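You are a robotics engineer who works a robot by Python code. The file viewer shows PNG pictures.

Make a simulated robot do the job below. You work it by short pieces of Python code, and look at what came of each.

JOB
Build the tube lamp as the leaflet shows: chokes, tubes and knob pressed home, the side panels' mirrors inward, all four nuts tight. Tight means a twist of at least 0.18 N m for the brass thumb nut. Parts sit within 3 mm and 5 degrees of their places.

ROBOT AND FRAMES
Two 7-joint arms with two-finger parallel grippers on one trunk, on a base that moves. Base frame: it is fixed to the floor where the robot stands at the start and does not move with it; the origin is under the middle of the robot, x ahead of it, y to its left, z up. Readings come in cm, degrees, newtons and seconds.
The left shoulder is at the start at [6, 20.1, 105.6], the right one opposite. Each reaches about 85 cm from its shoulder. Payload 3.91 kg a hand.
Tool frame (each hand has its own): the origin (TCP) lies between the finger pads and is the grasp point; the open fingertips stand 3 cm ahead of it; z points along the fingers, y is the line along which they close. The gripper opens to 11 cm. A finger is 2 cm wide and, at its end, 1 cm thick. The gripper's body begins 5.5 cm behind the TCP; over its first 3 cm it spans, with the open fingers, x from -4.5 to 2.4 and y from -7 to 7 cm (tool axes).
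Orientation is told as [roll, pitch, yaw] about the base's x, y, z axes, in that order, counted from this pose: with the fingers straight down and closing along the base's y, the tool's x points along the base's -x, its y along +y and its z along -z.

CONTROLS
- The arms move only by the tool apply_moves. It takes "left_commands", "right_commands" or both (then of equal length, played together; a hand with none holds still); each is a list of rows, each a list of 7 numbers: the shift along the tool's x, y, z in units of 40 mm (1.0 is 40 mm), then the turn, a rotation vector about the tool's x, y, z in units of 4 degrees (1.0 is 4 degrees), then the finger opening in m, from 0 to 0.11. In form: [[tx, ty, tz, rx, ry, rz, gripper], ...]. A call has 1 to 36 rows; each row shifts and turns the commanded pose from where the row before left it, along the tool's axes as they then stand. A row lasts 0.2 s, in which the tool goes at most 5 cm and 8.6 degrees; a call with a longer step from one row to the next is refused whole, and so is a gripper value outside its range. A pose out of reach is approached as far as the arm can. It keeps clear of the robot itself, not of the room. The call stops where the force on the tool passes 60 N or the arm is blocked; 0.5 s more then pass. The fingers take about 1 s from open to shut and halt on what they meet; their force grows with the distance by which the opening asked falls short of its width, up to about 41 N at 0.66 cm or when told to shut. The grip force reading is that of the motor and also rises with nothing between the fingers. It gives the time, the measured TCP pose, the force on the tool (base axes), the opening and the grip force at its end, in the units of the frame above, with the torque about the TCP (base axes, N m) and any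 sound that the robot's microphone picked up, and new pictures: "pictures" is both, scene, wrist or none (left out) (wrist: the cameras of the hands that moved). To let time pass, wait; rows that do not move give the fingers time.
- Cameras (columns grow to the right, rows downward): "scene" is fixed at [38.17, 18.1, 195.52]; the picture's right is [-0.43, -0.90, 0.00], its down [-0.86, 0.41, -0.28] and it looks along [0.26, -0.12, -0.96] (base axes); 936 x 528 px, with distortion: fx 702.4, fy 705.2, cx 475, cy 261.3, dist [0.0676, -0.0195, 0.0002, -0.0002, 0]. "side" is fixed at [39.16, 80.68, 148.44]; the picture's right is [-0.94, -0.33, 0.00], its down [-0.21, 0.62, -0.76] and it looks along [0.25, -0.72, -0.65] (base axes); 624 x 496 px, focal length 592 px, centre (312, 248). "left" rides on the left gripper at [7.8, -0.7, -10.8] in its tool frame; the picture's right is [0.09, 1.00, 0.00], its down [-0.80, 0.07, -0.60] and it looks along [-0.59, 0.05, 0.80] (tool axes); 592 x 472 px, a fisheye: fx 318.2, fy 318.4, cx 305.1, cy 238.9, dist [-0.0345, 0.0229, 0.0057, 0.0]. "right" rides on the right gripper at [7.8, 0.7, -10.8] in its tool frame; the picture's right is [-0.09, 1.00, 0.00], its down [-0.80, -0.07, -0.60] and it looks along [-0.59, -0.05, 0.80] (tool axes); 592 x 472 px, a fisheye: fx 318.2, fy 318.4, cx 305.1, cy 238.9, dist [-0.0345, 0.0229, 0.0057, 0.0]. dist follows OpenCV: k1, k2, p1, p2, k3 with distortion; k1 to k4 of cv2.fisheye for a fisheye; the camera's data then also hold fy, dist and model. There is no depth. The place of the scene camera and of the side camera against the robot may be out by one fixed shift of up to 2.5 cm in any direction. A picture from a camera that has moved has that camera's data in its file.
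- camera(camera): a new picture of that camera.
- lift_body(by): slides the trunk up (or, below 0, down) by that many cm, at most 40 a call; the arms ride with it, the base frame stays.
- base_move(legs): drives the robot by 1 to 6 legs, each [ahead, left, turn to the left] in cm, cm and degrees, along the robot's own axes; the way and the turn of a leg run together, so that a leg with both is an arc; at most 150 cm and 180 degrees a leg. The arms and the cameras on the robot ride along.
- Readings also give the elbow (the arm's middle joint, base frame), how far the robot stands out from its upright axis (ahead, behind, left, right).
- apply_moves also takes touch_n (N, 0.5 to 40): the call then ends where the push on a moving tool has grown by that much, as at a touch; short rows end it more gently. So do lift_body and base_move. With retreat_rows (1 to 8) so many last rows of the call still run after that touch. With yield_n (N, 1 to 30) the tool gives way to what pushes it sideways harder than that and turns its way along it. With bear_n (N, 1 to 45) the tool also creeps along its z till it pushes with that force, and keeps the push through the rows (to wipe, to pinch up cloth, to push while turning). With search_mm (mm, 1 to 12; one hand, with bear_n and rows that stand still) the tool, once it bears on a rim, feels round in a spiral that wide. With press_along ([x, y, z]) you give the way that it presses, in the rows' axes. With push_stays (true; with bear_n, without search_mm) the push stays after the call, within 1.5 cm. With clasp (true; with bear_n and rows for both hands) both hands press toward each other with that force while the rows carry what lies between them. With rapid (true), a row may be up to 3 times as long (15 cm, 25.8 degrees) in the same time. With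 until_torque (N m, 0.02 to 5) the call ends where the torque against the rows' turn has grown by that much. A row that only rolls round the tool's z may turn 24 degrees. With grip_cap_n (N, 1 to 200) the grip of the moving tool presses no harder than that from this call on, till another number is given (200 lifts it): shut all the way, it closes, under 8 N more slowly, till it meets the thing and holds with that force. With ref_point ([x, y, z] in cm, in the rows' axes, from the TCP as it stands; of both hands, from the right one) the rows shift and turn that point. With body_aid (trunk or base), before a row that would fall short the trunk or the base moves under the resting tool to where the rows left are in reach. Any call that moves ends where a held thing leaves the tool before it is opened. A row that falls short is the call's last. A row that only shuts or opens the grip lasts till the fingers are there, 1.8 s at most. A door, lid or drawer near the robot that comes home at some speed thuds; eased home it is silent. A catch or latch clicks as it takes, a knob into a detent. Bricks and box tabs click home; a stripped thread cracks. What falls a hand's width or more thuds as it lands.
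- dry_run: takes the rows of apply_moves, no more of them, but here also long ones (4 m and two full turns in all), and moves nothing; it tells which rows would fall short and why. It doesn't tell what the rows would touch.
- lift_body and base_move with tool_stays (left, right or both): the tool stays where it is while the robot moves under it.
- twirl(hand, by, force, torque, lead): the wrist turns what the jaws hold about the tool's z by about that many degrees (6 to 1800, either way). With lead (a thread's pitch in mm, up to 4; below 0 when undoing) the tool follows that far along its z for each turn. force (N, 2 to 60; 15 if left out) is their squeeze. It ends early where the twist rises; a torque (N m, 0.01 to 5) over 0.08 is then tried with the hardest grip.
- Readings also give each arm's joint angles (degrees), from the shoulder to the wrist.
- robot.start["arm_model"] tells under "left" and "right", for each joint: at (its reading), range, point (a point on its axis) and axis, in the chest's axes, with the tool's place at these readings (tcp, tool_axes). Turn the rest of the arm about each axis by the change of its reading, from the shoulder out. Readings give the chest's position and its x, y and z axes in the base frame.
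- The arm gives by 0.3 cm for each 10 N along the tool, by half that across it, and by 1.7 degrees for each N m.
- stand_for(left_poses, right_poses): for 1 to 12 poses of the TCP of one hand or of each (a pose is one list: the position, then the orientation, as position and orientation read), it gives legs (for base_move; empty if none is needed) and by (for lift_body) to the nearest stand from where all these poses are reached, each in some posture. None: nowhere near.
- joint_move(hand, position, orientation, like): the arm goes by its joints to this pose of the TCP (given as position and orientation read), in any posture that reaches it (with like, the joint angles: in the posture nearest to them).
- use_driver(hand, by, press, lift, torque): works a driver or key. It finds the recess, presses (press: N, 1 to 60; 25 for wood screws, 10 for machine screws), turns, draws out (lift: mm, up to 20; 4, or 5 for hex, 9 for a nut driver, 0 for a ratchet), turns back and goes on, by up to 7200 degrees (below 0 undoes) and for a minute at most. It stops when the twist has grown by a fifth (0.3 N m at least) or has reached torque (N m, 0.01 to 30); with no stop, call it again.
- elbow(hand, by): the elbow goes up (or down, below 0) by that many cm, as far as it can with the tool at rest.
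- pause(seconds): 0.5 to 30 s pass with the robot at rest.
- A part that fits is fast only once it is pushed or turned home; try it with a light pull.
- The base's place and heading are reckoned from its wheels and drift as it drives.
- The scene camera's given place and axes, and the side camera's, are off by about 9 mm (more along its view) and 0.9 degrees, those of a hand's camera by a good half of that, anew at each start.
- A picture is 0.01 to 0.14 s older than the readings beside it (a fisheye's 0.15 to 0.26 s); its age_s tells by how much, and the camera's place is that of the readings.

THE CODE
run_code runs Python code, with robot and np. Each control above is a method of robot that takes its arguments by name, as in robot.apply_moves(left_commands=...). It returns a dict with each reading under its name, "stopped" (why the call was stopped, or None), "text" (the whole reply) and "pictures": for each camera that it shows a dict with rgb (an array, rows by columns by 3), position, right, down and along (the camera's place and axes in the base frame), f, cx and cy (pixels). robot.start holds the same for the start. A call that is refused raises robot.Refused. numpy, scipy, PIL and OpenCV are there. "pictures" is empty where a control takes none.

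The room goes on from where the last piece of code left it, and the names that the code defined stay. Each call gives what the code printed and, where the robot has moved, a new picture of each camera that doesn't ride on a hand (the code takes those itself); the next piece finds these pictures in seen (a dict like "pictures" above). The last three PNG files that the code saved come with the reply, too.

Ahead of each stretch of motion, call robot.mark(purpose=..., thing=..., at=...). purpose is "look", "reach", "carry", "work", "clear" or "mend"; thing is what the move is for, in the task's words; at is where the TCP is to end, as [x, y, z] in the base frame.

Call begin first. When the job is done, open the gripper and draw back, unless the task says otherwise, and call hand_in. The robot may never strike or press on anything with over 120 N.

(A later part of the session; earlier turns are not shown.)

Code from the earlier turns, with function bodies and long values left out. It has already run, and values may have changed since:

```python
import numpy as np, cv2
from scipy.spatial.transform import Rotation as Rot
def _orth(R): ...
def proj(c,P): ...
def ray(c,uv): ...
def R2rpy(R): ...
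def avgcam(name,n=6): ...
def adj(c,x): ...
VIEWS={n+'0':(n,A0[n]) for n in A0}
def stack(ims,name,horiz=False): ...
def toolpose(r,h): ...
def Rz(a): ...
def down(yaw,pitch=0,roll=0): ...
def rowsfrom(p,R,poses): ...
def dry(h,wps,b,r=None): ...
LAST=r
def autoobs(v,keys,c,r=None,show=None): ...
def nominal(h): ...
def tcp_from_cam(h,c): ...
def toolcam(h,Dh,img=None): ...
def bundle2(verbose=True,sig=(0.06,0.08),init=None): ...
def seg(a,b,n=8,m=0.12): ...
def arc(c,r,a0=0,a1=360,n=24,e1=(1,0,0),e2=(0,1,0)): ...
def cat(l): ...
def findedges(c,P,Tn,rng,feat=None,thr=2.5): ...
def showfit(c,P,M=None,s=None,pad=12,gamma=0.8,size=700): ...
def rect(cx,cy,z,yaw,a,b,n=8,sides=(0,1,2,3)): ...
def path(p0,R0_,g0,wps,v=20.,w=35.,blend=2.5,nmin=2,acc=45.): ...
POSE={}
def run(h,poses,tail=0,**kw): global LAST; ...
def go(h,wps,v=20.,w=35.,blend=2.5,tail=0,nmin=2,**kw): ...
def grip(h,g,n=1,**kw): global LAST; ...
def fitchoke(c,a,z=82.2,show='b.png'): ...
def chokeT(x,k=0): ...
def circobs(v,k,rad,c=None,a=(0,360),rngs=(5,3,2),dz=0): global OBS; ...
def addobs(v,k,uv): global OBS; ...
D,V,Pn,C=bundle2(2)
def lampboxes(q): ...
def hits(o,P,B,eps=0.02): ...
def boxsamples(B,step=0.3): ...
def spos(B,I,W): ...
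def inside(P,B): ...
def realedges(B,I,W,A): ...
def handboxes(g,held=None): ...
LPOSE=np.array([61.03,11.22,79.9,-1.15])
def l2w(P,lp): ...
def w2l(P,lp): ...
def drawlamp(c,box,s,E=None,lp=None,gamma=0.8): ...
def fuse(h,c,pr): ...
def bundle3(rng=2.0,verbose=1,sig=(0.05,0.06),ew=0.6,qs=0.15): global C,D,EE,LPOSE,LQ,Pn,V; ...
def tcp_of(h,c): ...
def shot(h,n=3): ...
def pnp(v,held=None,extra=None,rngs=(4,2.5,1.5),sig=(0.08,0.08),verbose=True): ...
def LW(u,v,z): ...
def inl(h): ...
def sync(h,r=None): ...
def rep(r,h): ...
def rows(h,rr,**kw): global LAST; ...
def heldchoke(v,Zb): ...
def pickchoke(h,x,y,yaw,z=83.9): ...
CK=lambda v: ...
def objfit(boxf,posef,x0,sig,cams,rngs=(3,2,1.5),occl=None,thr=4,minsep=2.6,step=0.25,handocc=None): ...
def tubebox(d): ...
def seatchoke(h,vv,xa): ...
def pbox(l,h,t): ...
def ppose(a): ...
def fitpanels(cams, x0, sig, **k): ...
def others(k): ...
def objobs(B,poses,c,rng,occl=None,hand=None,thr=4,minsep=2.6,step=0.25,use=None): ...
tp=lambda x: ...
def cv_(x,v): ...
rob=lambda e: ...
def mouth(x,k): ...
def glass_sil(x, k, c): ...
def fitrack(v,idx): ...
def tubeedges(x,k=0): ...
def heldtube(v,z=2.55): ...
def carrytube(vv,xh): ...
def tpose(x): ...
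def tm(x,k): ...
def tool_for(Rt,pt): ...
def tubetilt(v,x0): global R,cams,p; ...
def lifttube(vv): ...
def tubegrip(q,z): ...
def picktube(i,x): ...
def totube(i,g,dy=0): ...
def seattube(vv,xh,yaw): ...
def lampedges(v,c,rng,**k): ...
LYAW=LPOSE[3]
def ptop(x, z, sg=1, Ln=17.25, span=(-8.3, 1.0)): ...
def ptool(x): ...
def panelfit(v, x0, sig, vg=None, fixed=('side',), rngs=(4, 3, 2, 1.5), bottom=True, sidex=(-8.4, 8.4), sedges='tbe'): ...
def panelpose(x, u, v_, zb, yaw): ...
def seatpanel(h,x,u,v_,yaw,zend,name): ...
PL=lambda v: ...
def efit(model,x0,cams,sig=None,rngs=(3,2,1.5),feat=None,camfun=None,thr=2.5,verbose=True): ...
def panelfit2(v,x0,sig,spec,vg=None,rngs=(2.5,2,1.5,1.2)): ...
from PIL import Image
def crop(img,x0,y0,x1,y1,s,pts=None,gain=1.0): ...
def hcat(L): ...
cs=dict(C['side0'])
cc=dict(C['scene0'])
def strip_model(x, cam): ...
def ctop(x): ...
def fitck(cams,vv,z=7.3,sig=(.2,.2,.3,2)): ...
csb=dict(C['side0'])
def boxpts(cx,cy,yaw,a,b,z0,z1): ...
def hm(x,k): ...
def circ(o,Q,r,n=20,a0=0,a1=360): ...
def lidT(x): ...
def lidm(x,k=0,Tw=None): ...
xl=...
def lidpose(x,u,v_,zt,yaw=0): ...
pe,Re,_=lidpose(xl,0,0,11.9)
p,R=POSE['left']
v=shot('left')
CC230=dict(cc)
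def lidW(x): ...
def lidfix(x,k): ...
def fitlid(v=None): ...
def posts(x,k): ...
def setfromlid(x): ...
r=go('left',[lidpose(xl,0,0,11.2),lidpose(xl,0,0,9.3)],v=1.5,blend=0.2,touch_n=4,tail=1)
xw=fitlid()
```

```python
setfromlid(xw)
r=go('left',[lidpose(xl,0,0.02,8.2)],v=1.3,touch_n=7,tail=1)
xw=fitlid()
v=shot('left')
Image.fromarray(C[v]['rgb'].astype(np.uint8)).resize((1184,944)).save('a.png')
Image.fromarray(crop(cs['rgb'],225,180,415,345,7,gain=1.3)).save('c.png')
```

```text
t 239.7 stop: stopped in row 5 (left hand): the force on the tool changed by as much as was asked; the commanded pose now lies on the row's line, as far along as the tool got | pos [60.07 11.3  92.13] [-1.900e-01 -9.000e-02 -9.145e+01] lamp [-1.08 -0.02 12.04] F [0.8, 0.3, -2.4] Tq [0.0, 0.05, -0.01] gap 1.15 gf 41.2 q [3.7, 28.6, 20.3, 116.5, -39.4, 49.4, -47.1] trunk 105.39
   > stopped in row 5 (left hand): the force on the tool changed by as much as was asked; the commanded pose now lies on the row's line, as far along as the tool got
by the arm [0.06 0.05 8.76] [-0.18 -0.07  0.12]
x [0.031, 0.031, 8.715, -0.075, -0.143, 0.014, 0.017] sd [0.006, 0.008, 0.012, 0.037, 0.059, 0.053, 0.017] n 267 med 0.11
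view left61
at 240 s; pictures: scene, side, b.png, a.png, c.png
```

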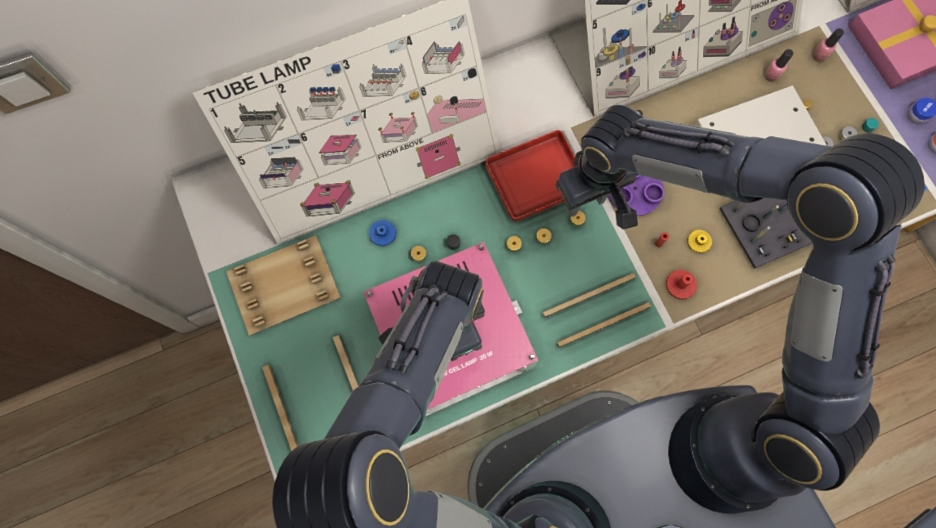

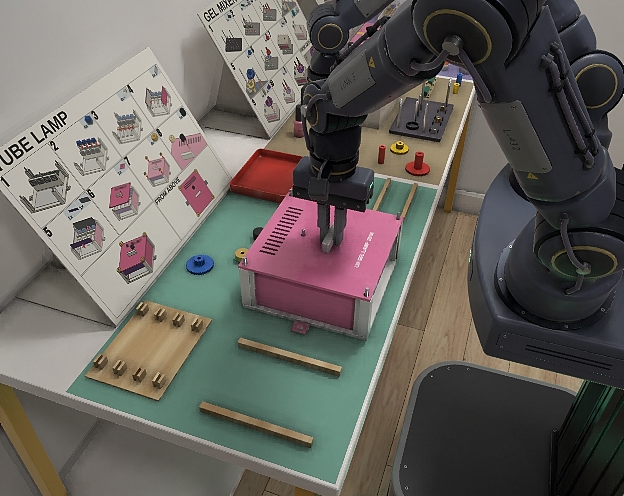

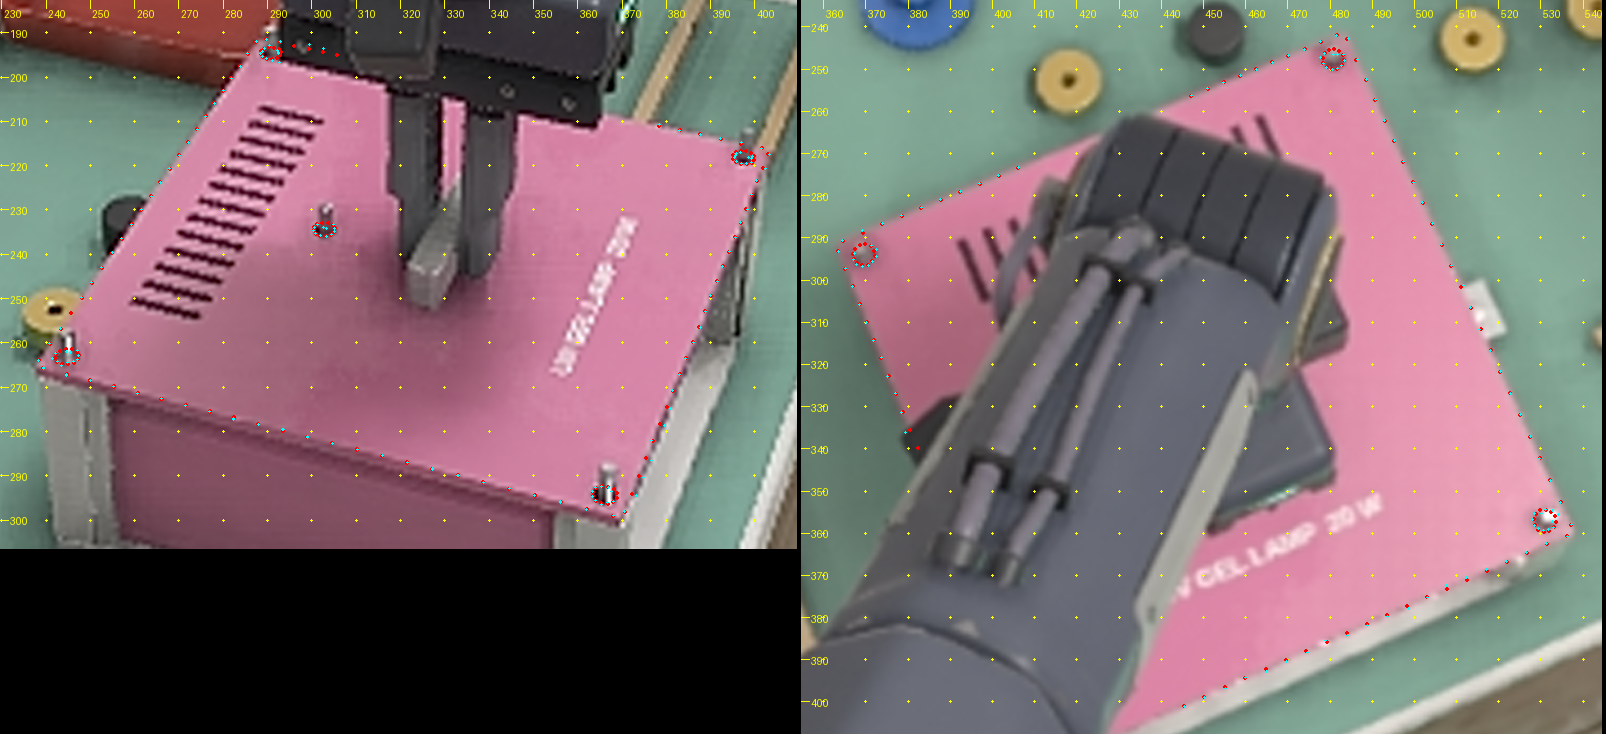

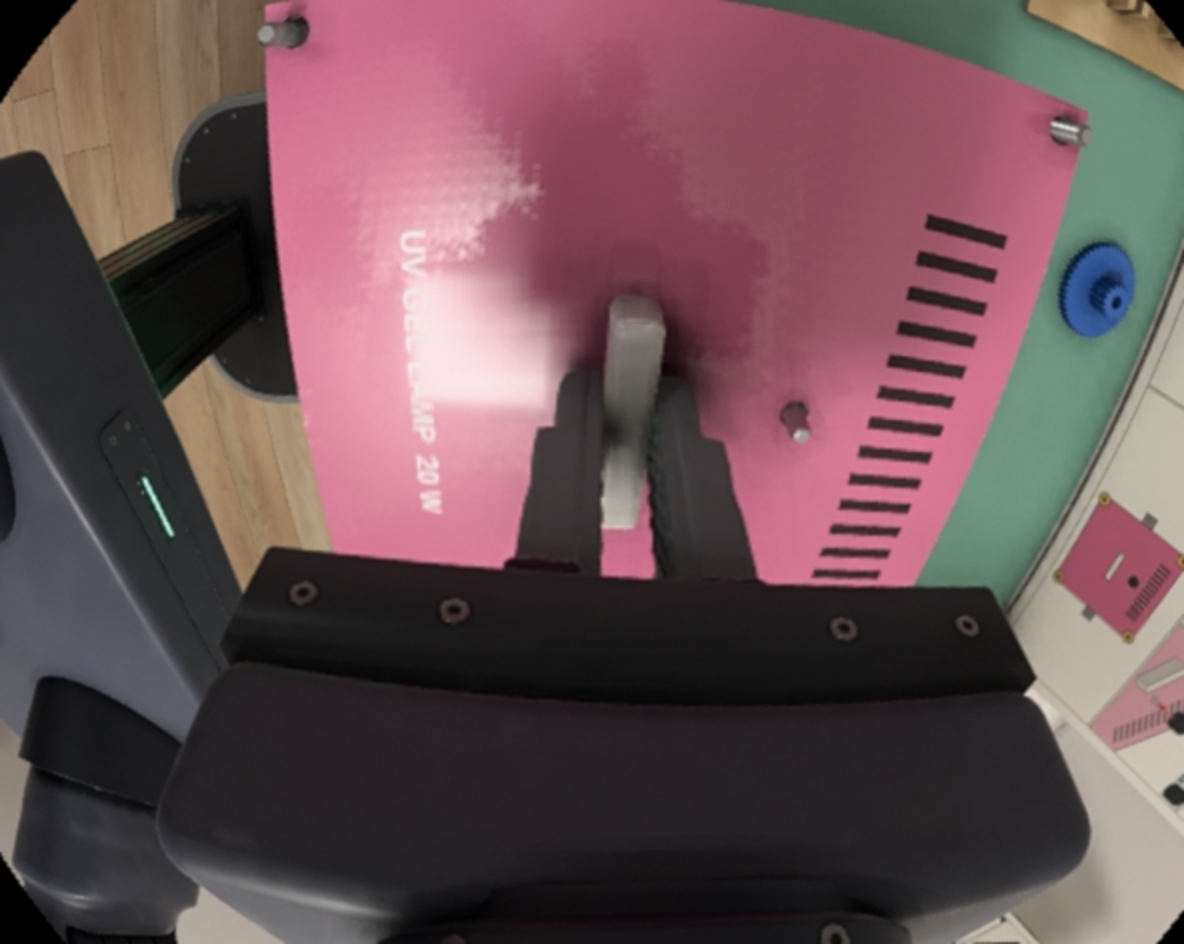

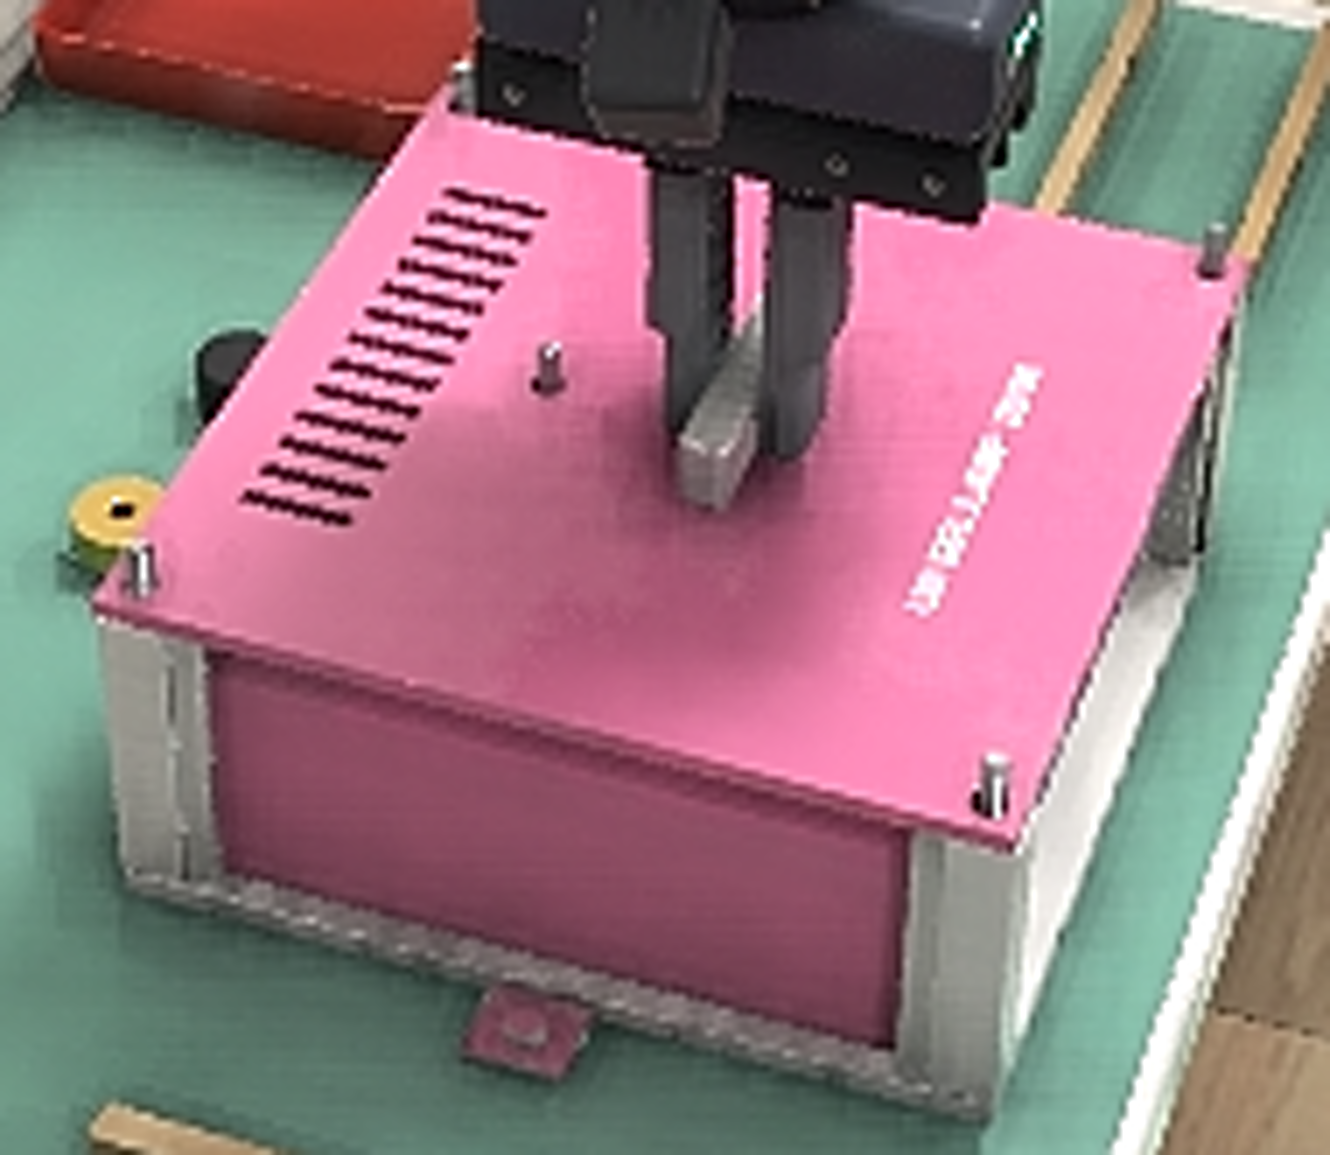

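```python
setfromlid(xw)
print([j['range'] for j in robot.start['arm_model']['left']['joints']] if 'joints' in robot.start['arm_model']['left'] else robot.start['arm_model']['left'])
print(LAST['text'])
def nutm(x,c):
    o=np.array(x[:3]);d=c['position']-o;az=np.degrees(np.arctan2(d[1],d[0]))
    return cat([circ(o,np.eye(3),x[3],16,az+95,az+265),circ(o,np.eye(3),x[3],10,az-60,az+60),circ(o,np.eye(3),x[4],10)])
for nm,views in [('N1',['left47','left50','left56','left49']),('N4',['right35'])]:
    cams={k:C[k] for k in views};cams['scene']=CC230
    m=lambda x,k:nutm(x,cams[k])
    x,M=efit(m,[*Pn[nm],1.27,0.28],cams,sig=[.3,.3,.2,.1,.1],rngs=(3,2,1.5),thr=2)
    stack([showfit(cams[k],m(x,k)[0],M[k],size=330,pad=12) for k in cams],'a.png' if nm=='N1' else 'b.png',True)
kv=['left47','left48','left49','left56'];cams={k:C[k] for k in kv};cams['scene']=CC230
cs204=dict(C['side0']);
def knobm(x,c):
    o=np.array(x[:3]);d=c['position']-o;az=np.degrees(np.arctan2(d[1],d[0]))
    return cat([circ(o,np.eye(3),x[3],16,az+95,az+265),circ(np.array([x[0],x[1],79.85]),np.eye(3),x[3],12,az-70,az+70)])
m=lambda x,k:knobm(x,cams[k])
xk,M=efit(m,[76.05,4.35,81.4,1.1],cams,sig=[.3,.3,.3,.1],rngs=(3,2,1.5),thr=2)
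stack([showfit(cams[k],m(xk,k)[0],M[k],size=330,pad=12) for k in cams],'c.png',True)
```

```text
{'at': [3.19, 8.66, 0.75, 80.5, -20.15, 89.93, -2.6], 'range': [[-129.0, 129.0], [-84.0, 118.0], [-147.0, 147.0], [2.0, 152.0], [-164.0, 164.0], [-115.0, 115.0], [-172.0, 172.0]], 'point': [[5.87, 14.58, -15.08], [5.85, 20.09, 0.04], [7.36, 23.6, 9.43], [10.89, 31.8, 31.35], [20.86, 32.25, 31.35], [42.06, 33.21, 31.36], [42.07, 33.21, 24.36]], 'axis': [[-0.0013, 0.3424, 0.9396], [-0.0552, 0.9381, -0.342], [-0.149, -0.3464, -0.9262], [-0.0424, 0.938, -0.344], [-0.999, -0.0453, -0.0006], [-0.0453, 0.999, 0.0004], [-0.0018, -0.0005, 1.0]], 'slides': [False, False, False, False, False, False, False], 'tcp': [42.09, 33.22, 10.86], 'tool_axes': [[-1.0, 0.0, -0.0018], [0.0, 1.0, 0.0005], [0.0018, 0.0005, -1.0]]}
time: 239.7
left_position: [60.06, 11.25, 92.17]
left_orientation: [-0.2, -0.1, -91.5]
left_ft_force: [0.8, 0.3, -2.4]
left_wrist_torque: [0.0, 0.05, -0.01]
left_finger_gap: 1.15
left_gripper_force: 41.2
left_joint angles: [3.7, 28.6, 20.3, 116.5, -39.4, 49.4, -47.1]
left_elbow: [43.08, 27.63, 132.94]
right_position: [70.23, -17.18, 90.97]
right_orientation: [0.4, 0.1, -0.3]
right_ft_force: [-0.7, -1.0, 0.5]
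right_wrist_torque: [-0.01, -0.03, 0.01]
right_finger_gap: 3.97
right_gripper_force: 0.1
right_joint angles: [-14.0, 40.6, -5.1, 94.7, -21.1, 50.3, 24.7]
right_elbow: [48.35, -27.51, 131.55]
left joints allow a turn about the tool's z of: [140.0, -310.0]
trunk travel left (down, up): [-49.8, 9.2]
robot x, y, heading: [20.69, -3.47, 0.1]
stands out: [54.9, 28.7, 38.6, 30.2]
chest position: [20.98, -3.43, 105.39]
chest axes: [[1.0, 0.0021, -0.0021], [-0.0021, 1.0, -0.0002], [0.0021, 0.0002, 1.0]]
stopped in row 5 (left hand): the force on the tool changed by as much as was asked; the commanded pose now lies on the row's line, as far along as the tool got
x [76.259, 10.627, 81.186, 1.276, 0.299] sd [0.01, 0.01, 0.029, 0.003, 0.004] n 180 med 0.13
x [70.586, -17.02, 81.169, 1.278, 0.319] sd [0.021, 0.006, 0.051, 0.005, 0.007] n 67 med 0.12
x [75.723, 4.359, 81.345, 1.168] sd [0.006, 0.009, 0.029, 0.007] n 139 med 0.12
at 240 s; pictures: a.png, b.png, c.png
```

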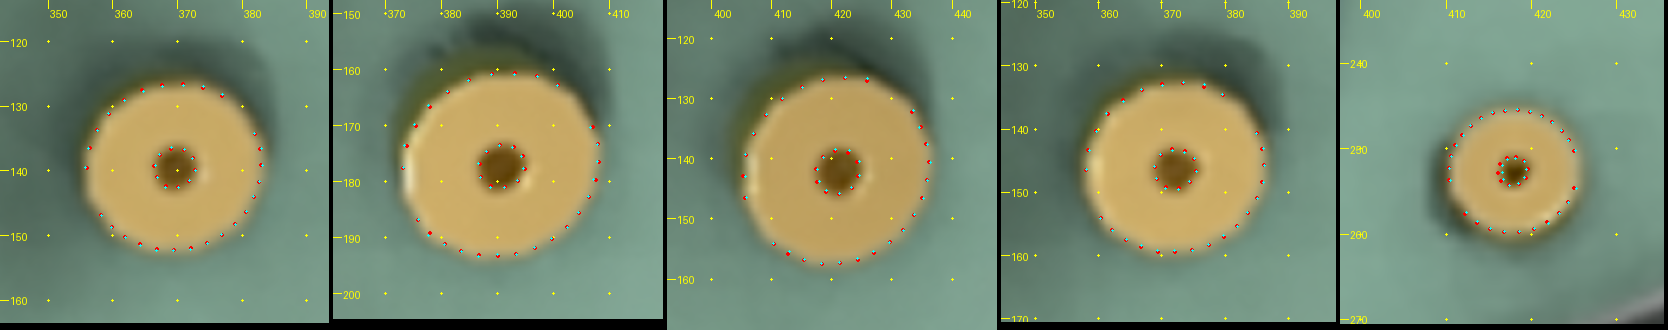

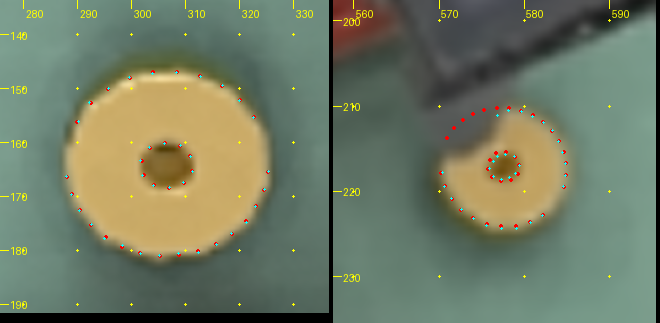

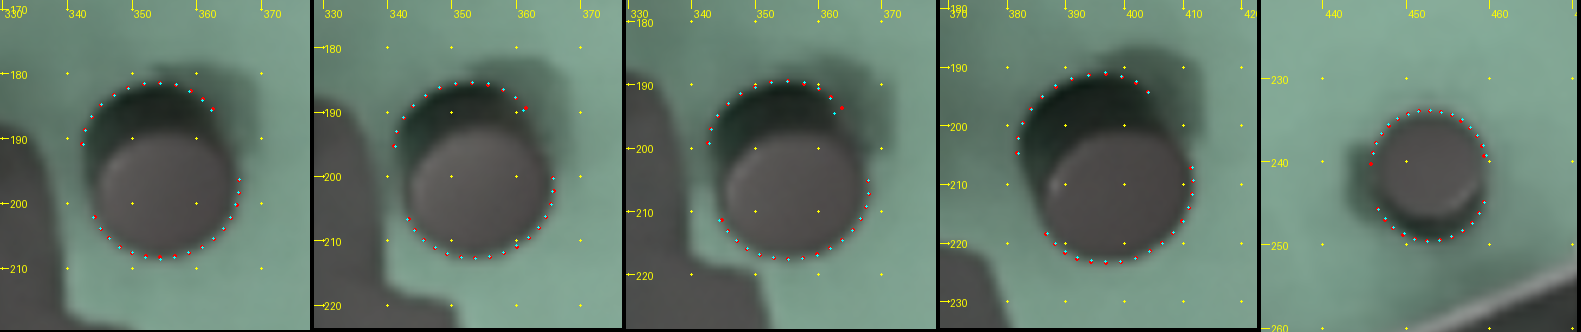

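```python
p,R=POSE['left']
robot.mark(purpose='clear',thing='lid',at=[p[0],p[1],95])
r=go('left',[(p+[0,0,-0.12],R,2.2)],v=1,nmin=3)
p,R=POSE['left']
N1=np.array([76.26,10.62,81.19])
robot.mark(purpose='reach',thing='nut',at=[N1[0],N1[1],85.8])
r=go('left',[(p+[0,0,3.0],R,2.4),(np.array([67,11,96]),-55,3.4),(np.array([75.6,10.65,94.5]),-4,3.8),(np.array([N1[0],N1[1]-0.06,90]),-1,3.8),(np.array([N1[0],N1[1]-0.06,85.8]),-1,3.8)],v=15,w=40,blend=1.8,tail=2)
v=shot('left')
Image.fromarray(C[v]['rgb'].astype(np.uint8)).resize((1184,944)).save('a.png')
xw=None
cs['rgb']=avgcam('side',6)[0]['rgb'];cc['rgb']=avgcam('scene',6)[0]['rgb']
cams={'side':cs,'scene':cc}
xw,M=efit(lidfix,[0,0,8.6,0,0,0,0.35],cams,sig=[.3,.3,.15,.5,.3,.3,.01],rngs=(2,1.5,1.2),thr=2)
x,M=efit(lambda x,k:nutm(x,C[v]),[*N1,1.276,0.3],{v:C[v]},sig=[.3,.3,.02,.1,.1],rngs=(4,3,2,1.5),thr=2)
showfit(C[v],nutm(x,C[v])[0],M[v],size=500,pad=25).save('b.png')
```

```text
t 241.2 stop: None | pos [59.94 11.3  92.06] [-2.300e-01 -6.000e-02 -9.132e+01] lamp [-1.21 -0.02 11.97] F [-1.2, 0.3, 3.4] Tq [0.0, 0.04, 0.0] gap 2.24 gf 0.1 q [3.7, 28.6, 20.3, 116.6, -39.5, 49.3, -47.0] trunk 105.5
t 245.1 stop: None | pos [76.41 10.53 85.65] [-0.08 -0.13 -1.01] lamp [15.27 -0.46  5.56] F [0.3, -0.6, 0.0] Tq [0.0, -0.03, -0.01] gap 3.74 gf 0.0 q [-7.1, 53.2, -0.2, 80.4, -25.5, 51.6, 22.8] trunk 105.42
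view left62
x [0.091, 0.03, 8.722, -0.004, 0.038, -0.07, 0.354] sd [0.007, 0.009, 0.012, 0.039, 0.059, 0.048, 0.01] n 222 med 0.09
x [76.243, 10.737, 81.19, 1.283, 0.311] sd [0.011, 0.005, 0.02, 0.004, 0.006] n 36 med 0.12
at 245 s; pictures: scene, side, a.png, b.png
```

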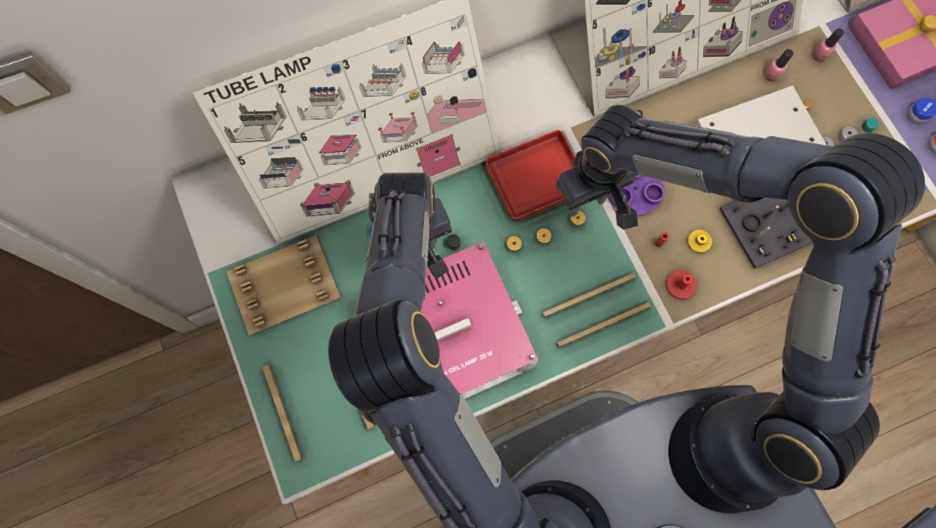

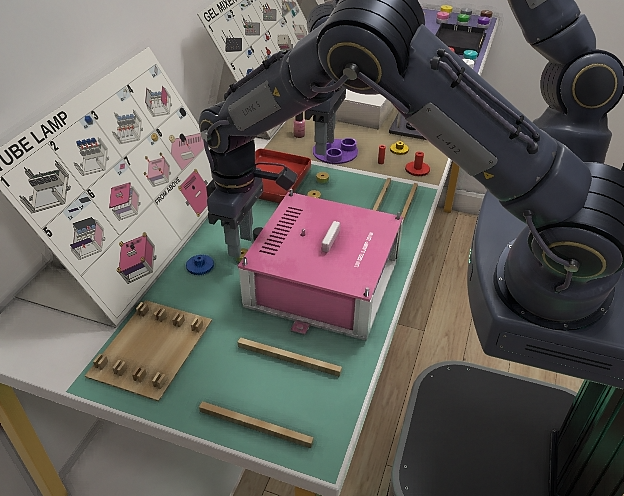

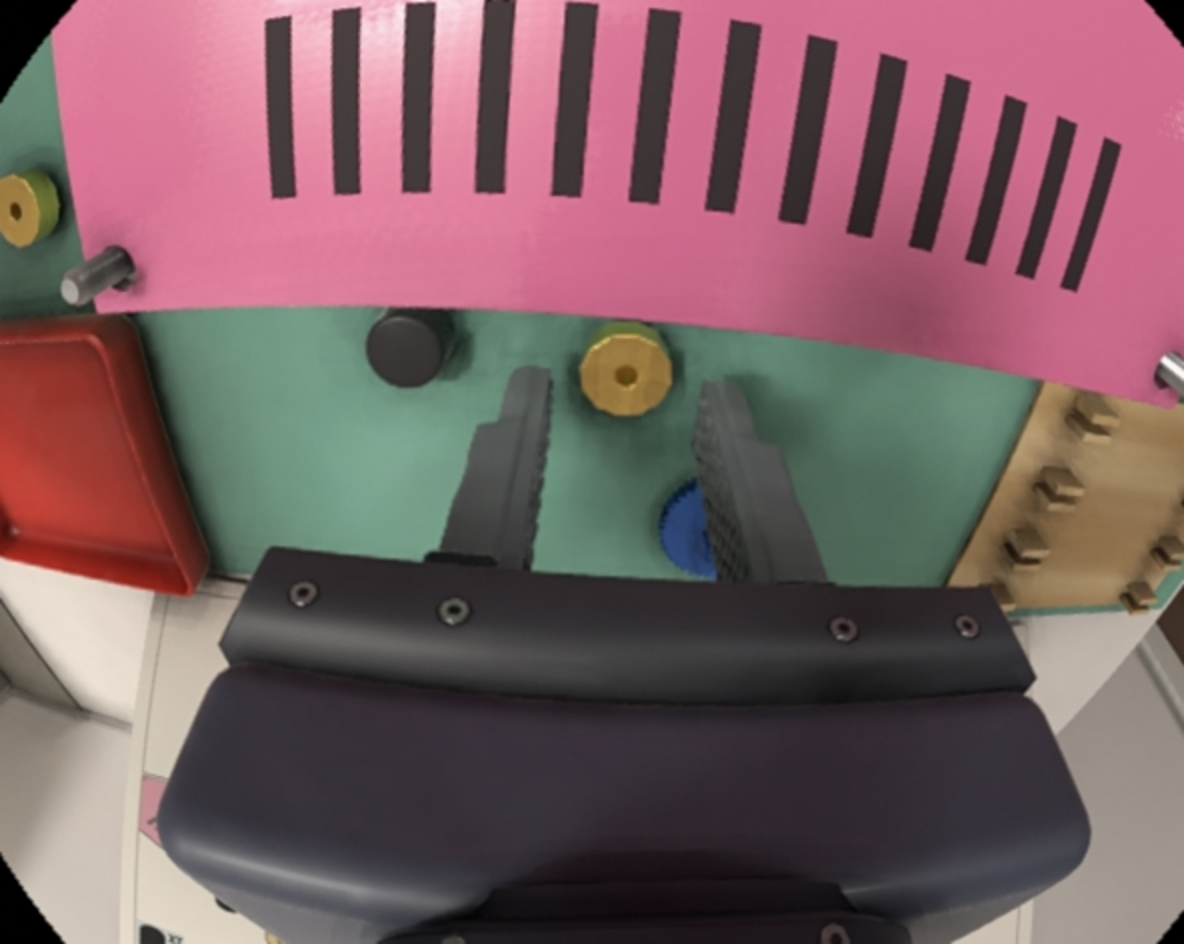

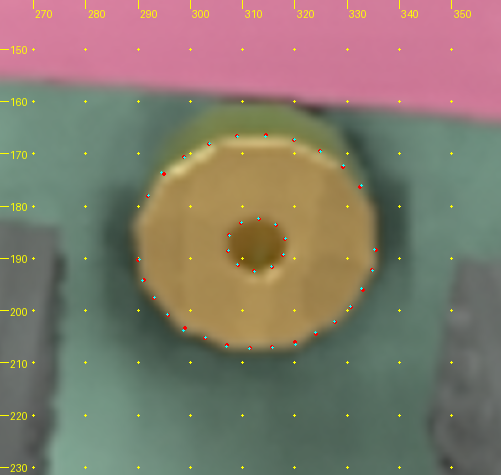

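```python
def picknut(h,x,y,yaw,z=83.25):
    robot.mark(purpose='reach',thing='nut',at=[x,y,z])
    go(h,[(np.array([x,y,z+1.3]),yaw,3.6),(np.array([x,y,z]),yaw,3.3)],v=4,blend=0.3,tail=1)
    return grip(h,0)
def heldnut(v,z0,rt=1.28,show='b.png',sig=(.3,.3,.15,1e-3,.03,3,3)):
    h=VIEWS[v][0];ct=toolcam(h,D[h],C[v]['rgb'])
    def m(x,k=0):
        Q=Rot.from_euler('xy',x[5:7],degrees=True).as_matrix();o=np.array(x[:3])
        return cat([circ(o,Q,x[3],12,-50,50),circ(o,Q,x[3],12,130,230),circ(o,Q,x[4],14)])
    x,M=efit(m,[0,0.03,z0,rt,0.305,0,0],{0:ct},sig=sig,rngs=(5,3,2,1.5),thr=2)
    if show: showfit(ct,m(x)[0],M[0],size=600,pad=30).save(show)
    return x
r=picknut('left',76.24,10.67,-1)
v=shot('left');print(POSE['left'][0])
xn=heldnut(v,POSE['left'][0][2]-81.19,sig=(.3,.3,.1,1e-3,.03,.01,.01))
```

```text
t 246.3 stop: None | pos [76.18 10.63 83.31] [-0.09  0.13 -0.96] lamp [15.04 -0.37  3.23] F [0.3, -0.2, -0.4] Tq [0.01, 0.01, 0.01] gap 3.24 gf 0.0 q [-6.4, 55.6, -0.8, 80.7, -25.9, 48.8, 22.9] trunk 105.42
t 247.1 stop: None | pos [76.29 10.66 83.29] [-0.09  0.1  -1.  ] lamp [15.15 -0.33  3.2 ] F [0.6, -0.6, 0.2] Tq [0.03, 0.02, -0.05] gap 2.46 gf 41.2 q [-6.5, 55.7, -0.7, 80.4, -25.9, 49.0, 23.0] trunk 105.42
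view left63
[76.28780814 10.66522897 83.28747501]
x [0.029, 0.145, 2.116, 1.28, 0.319, -0.0, -0.0] sd [0.048, 0.008, 0.071, 0.001, 0.006, 0.01, 0.01] n 25 med 0.14
at 247 s; pictures: scene, side, b.png
```

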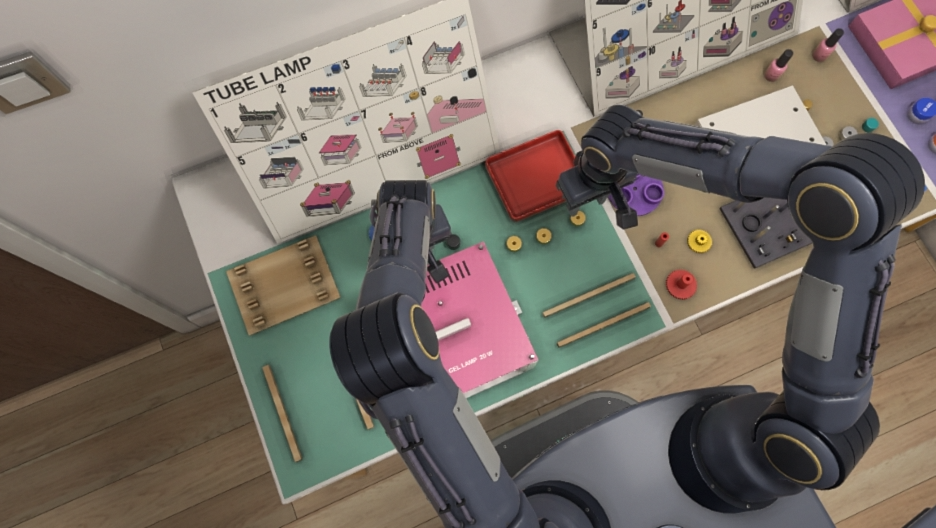

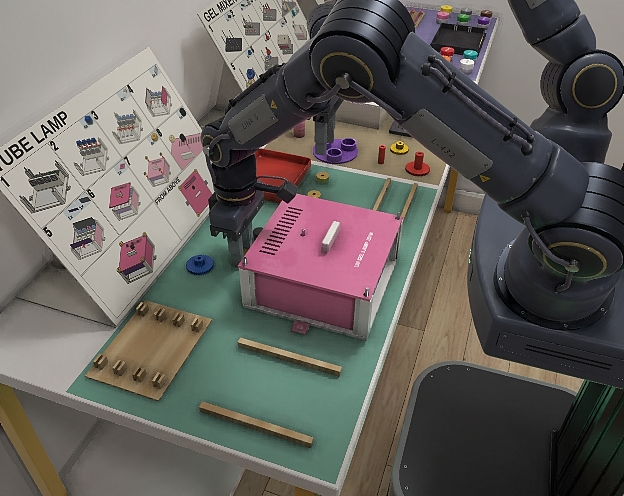

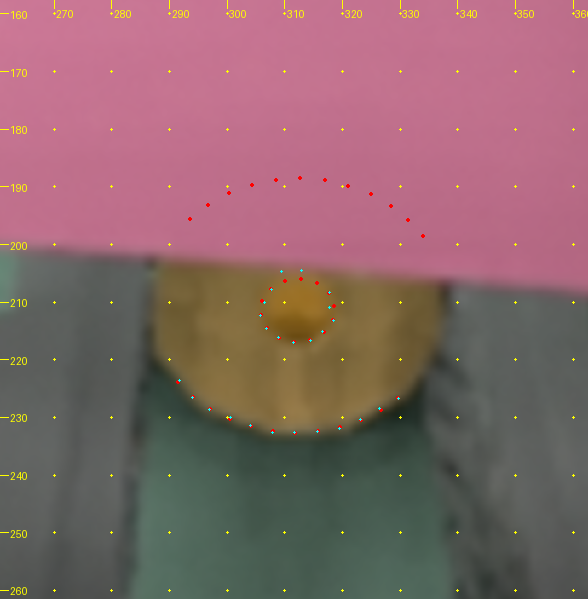

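```python
def vents(g,f,n=4):
    u0,u1,pt,w,v0=g;e=[]
    for i in range(-6,7):
        c=v0+i*pt
        e+=[seg(f(u0+.25,c+s*w/2,0),f(u1-.25,c+s*w/2,0),n,0) for s in(-1,1)]+[seg(f(uu,c-.06,0),f(uu,c+.06,0),2,0) for uu in(u0,u1)]
    return cat(e)
Ql,ol=lidT(xl);ct=toolcam('left',D['left'],C['left60']['rgb'])
def onlid(px):
    d=ray(ct,np.array(px,float));d=np.array(d[1] if isinstance(d,tuple) else d).ravel();o=ct['position'];n=Ql[:,2]
    t=((ol-o)@n)/(d@n);return Ql.T@(o+t*d-ol)
for px in [(464,107),(502,117),(462.5,113.5),(501,124),(406.5,285),(440,286)]: print(onlid(px).round(2))
```

```text
[6.05 6.15 0.  ]
[8.5  6.18 0.  ]
[6.05 5.8  0.  ]
[8.56 5.79 0.  ]
[ 5.97 -5.87  0.  ]
[ 8.58 -5.89 -0.  ]
at 247 s; pictures: none, as the robot has not moved
```

```python
fl=lambda *a:ol+Ql@np.array(a)
VG_,M=efit(lambda g,k:vents(g,fl),[6.0,8.55,1.0,0.4,0],{0:ct},sig=[.2,.2,.05,.1,.1],rngs=(2,1.5,1.2),thr=2)
LIDP=np.array([0.08,0.03,8.72,-0.02,0,0])
def lidmodel(sides=True):
    Q,o=lidW(LIDP);f=lambda *a:o+Q@np.array(a);S_=10.275
    return f,S_
def lidedges(c,h,held=1.5):
    """lid edges that the camera sees: vents and the top outline, less what the gripper hides"""
    f,S_=lidmodel();e=[vents(VG_,f)]
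    for s in(-1,1): e+=[seg(f(s*S_,-S_+.2,0),f(s*S_,S_-.2,0),40,0),seg(f(-S_+.2,s*S_,0),f(S_-.2,s*S_,0),40,0)]
    P,T_=cat(e);q=proj(c,P);p,R=tcp_of(h,c)
    ok=(q[:,0]>8)&(q[:,0]<584)&(q[:,1]>5)&(q[:,1]<268)&(np.hypot(q[:,0]-305,q[:,1]-239)<325)&((P-c['position'])@np.array(c['along'])>0.5)
    ok&=~((q[:,1]>172)&(abs(q[:,0]-305)<55+(q[:,1]-172)*0.45+held*8))
    # occlusion by the handle, studs and nuts
    Pl=w2l(P,LPOSE);cl=w2l(c['position'],LPOSE)
    for t in np.linspace(0.005,0.3,40):
        X=Pl+(cl-Pl)*t
        ok&=~((abs(X[:,0]+1.0)<0.85)&(abs(X[:,1])<3.1)&(X[:,2]<10.6))
        ok&=~((np.hypot(X[:,0]-3.7,X[:,1])<0.6)&(X[:,2]<10))
        for a in(-1,1):
            for b in(-1,1): ok&=~((np.hypot(X[:,0]-a*9.47,X[:,1]-b*9.47)<(1.6 if (a,b) in NUTON else 0.55))&(X[:,2]<10.2))
    return P[ok],T_[ok]
NUTON=[]
def lidpnp(v,sig=(0.1,0.12),show='c.png',rngs=(4,2.5,1.5,1.2),held=1.5):
    h,c0=VIEWS[v];PT=lidedges(adj(c0,D[h]),h,held)
    x,M=efit(lambda x,k:PT,np.zeros(6),{0:None},sig=[sig[0]]*3+[sig[1]]*3,rngs=rngs,camfun=lambda x,k:adj(c0,D[h]+x),thr=2)
    V[v]=x;C[v]=adj(c0,D[h]+x);POSE[h]=tcp_of(h,C[v]);print('tcp in lamp',w2l(POSE[h][0],LPOSE).round(2),R2rpy(POSE[h][1]).round(2))
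    if show: showfit(C[v],PT[0],M[0],size=1100,pad=10).save(show)
lidpnp('left62',show='a.png')
pts=np.vstack([circ(LW(9.47,s*9.47,9.8),np.eye(3),0.3,12)[0] for s in(-1,1)])
q=proj(C['left62'],pts)
Image.fromarray(hcat([crop(C['left62']['rgb'],20,110,80,165,10,q,gain=1.3),crop(C['left62']['rgb'],560,165,592,210,10,q,gain=1.3)])).save('b.png')
lidpnp('left63')
```

```text
x [5.998, 8.578, 0.997, 0.385, -0.001] sd [0.004, 0.005, 0.001, 0.004, 0.002] n 156 med 0.17
x [-0.132, -0.064, -0.082, -0.433, -0.07, -0.141] sd [0.005, 0.011, 0.007, 0.084, 0.032, 0.018] n 189 med 0.2
tcp in lamp [15.27 -0.61  5.66] [-0.19 -0.56 -0.94]
x [0.174, 0.018, -0.028, -0.08, -0.092, -0.056] sd [0.007, 0.011, 0.011, 0.102, 0.072, 0.019] n 61 med 0.09
tcp in lamp [15.15 -0.18  3.24] [-0.19  0.02 -1.01]
at 247 s; pictures: a.png, b.png, c.png
```

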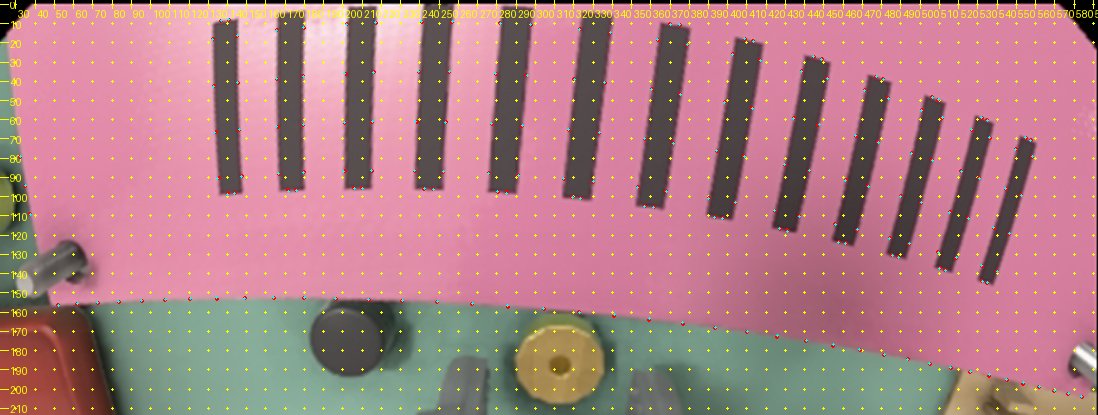

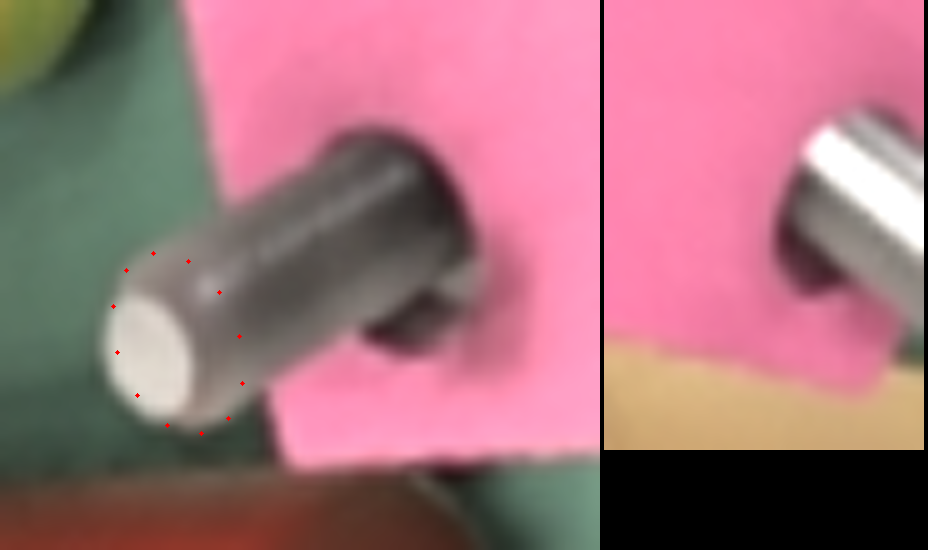

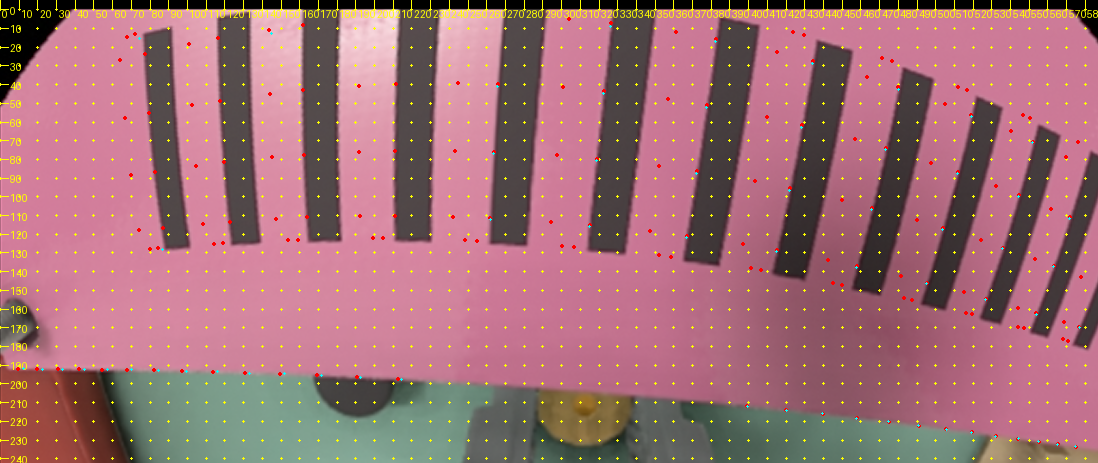

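```python
from scipy.ndimage import map_coordinates
def lidcoarse(h,c0):
    f,S_=lidmodel();u0,u1,pt,w,v0=VG_;I=[];O=[]
    for i in range(-6,7):
        c=v0+i*pt
        for uu in np.linspace(u0+.2,u1-.2,4):
            for s in(-1,1): I.append(f(uu,c+s*(w/2-.07),0));O.append(f(uu,c+s*(w/2+.07),0))
        for k in range(3):
            I+=[f(u0+.07,c,0),f(u1-.07,c,0)];O+=[f(u0-.07,c,0),f(u1+.07,c,0)]
    I=np.array(I);O=np.array(O);g=c0['rgb'][...,0].astype(float);c=adj(c0,D[h]);q=proj(c,I)
    ok=(q[:,0]>20)&(q[:,0]<572)&(q[:,1]>12)&(q[:,1]<262)&(np.hypot(q[:,0]-305,q[:,1]-239)<315)&~((q[:,1]>172)&(abs(q[:,0]-305)<90))
    if ok.sum()<20: return np.zeros(6)
    best=None
    for dx in np.arange(-.3,.31,.05):
        for dy in np.arange(-.3,.31,.05):
            x=np.array([dx,dy,0,0,0,0]);c=adj(c0,D[h]+x);a=proj(c,I[ok]);b=proj(c,O[ok])
            s=(map_coordinates(g,b.T[::-1],order=1,mode='nearest')-map_coordinates(g,a.T[::-1],order=1,mode='nearest')).mean()
            if best is None or s>best[0]: best=(s,x)
    return best[1]
def lidpnp(v,sig=(0.1,0.12),show='c.png',rngs=(3,2.5,1.5,1.2),held=1.5):
    h,c0=VIEWS[v];x0=lidcoarse(h,c0);PT=lidedges(adj(c0,D[h]+x0),h,held)
    x,M=efit(lambda x,k:PT,x0,{0:None},sig=[sig[0]]*3+[sig[1]]*3,rngs=rngs,camfun=lambda x,k:adj(c0,D[h]+x),thr=2)
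    V[v]=x;C[v]=adj(c0,D[h]+x);POSE[h]=tcp_of(h,C[v]);print('tcp in lamp',w2l(POSE[h][0],LPOSE).round(2),R2rpy(POSE[h][1]).round(2))
    if show: showfit(C[v],PT[0],M[0],size=1100,pad=10).save(show)
lidpnp('left62',show=None);lidpnp('left63')
```

```text
x [-0.132, -0.063, -0.082, -0.426, -0.069, -0.143] sd [0.005, 0.011, 0.007, 0.084, 0.032, 0.018] n 188 med 0.21
tcp in lamp [15.27 -0.61  5.66] [-0.19 -0.56 -0.93]
x [-0.211, -0.072, -0.073, -0.524, -0.043, -0.109] sd [0.004, 0.008, 0.005, 0.077, 0.031, 0.017] n 156 med 0.34
tcp in lamp [15.17 -0.55  3.29] [-0.15 -0.42 -0.93]
at 247 s; pictures: c.png
```

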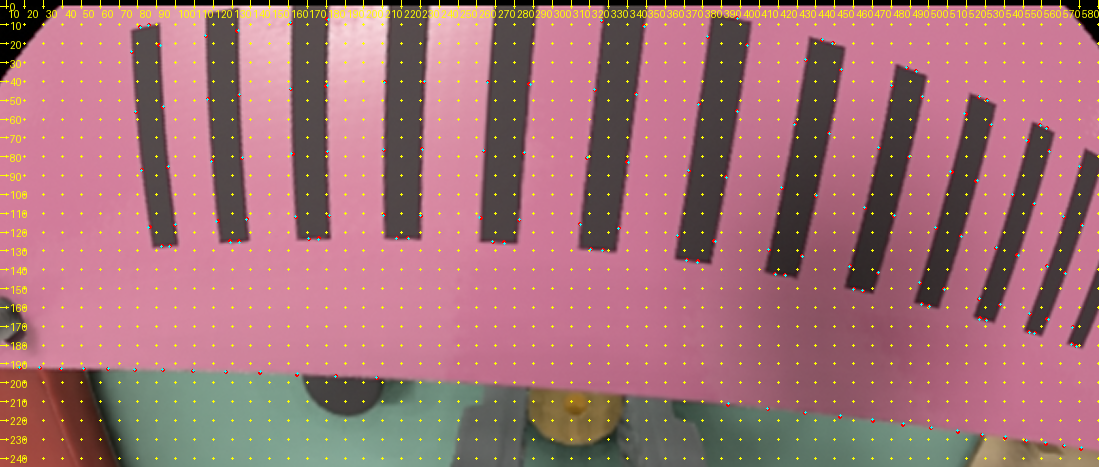

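```python
NH=1.33;ST=9.88
def nutpose(x,a,b,zb,yaw):
    R=down(yaw);return LW(a*9.47,b*9.47,zb+NH)-R@np.array(x[:3]),R,0
POSE['left']=(POSE['left'][0],down(-1))if False else POSE['left']
p,R=POSE['left'];sync('left',LAST) if False else None
pe,Re,_=nutpose(xn,1,1,ST+0.7,-1)
POSE['left']=(p,_orth(R+2*toolpose(LAST,'left')[1]))
robot.mark(purpose='carry',thing='nut',at=list(pe))
r=go('left',[(p+[0.1,0,5],Re,0),(np.array([p[0]-0.2,p[1]+1.5,95.2]),Re,0),(pe+[0,-0.3,1.3],Re,0),(pe,Re,0)],v=14,blend=1.8,tail=2)
v=shot('left');lidpnp(v)
xn=heldnut(v,2.11,sig=(.3,.3,.05,1e-3,.03,.01,.01))
Image.fromarray(C[v]['rgb'].astype(np.uint8)).resize((1184,944)).save('a.png')
p,R=POSE['left'];print('nut bottom',w2l(p+R@(xn[:3]+[0,0,NH]),LPOSE).round(2))
```

```text
t 249.6 stop: None | pos [70.72 20.6  94.12] [ 0.26 -0.19 -0.95] lamp [ 9.38  9.49 14.04] F [0.0, -0.6, -0.9] Tq [-0.01, -0.01, 0.0] gap 2.46 gf 40.5 q [0.6, 33.0, 0.2, 93.1, -24.8, 56.1, 12.8] trunk 105.45
view left64
x [-0.132, 0.044, -0.021, 0.07, -0.03, -0.083] sd [0.016, 0.025, 0.016, 0.081, 0.057, 0.026] n 217 med 0.08
tcp in lamp [ 9.4   9.35 14.07] [ 0.18 -0.13 -0.9 ]
x [0.035, 0.142, 2.132, 1.28, 0.318, -0.0, 0.0] sd [0.02, 0.005, 0.033, 0.001, 0.005, 0.01, 0.01] n 37 med 0.14
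nut bottom [ 9.37  9.51 10.61]
at 250 s; pictures: scene, side, c.png, b.png, a.png
```

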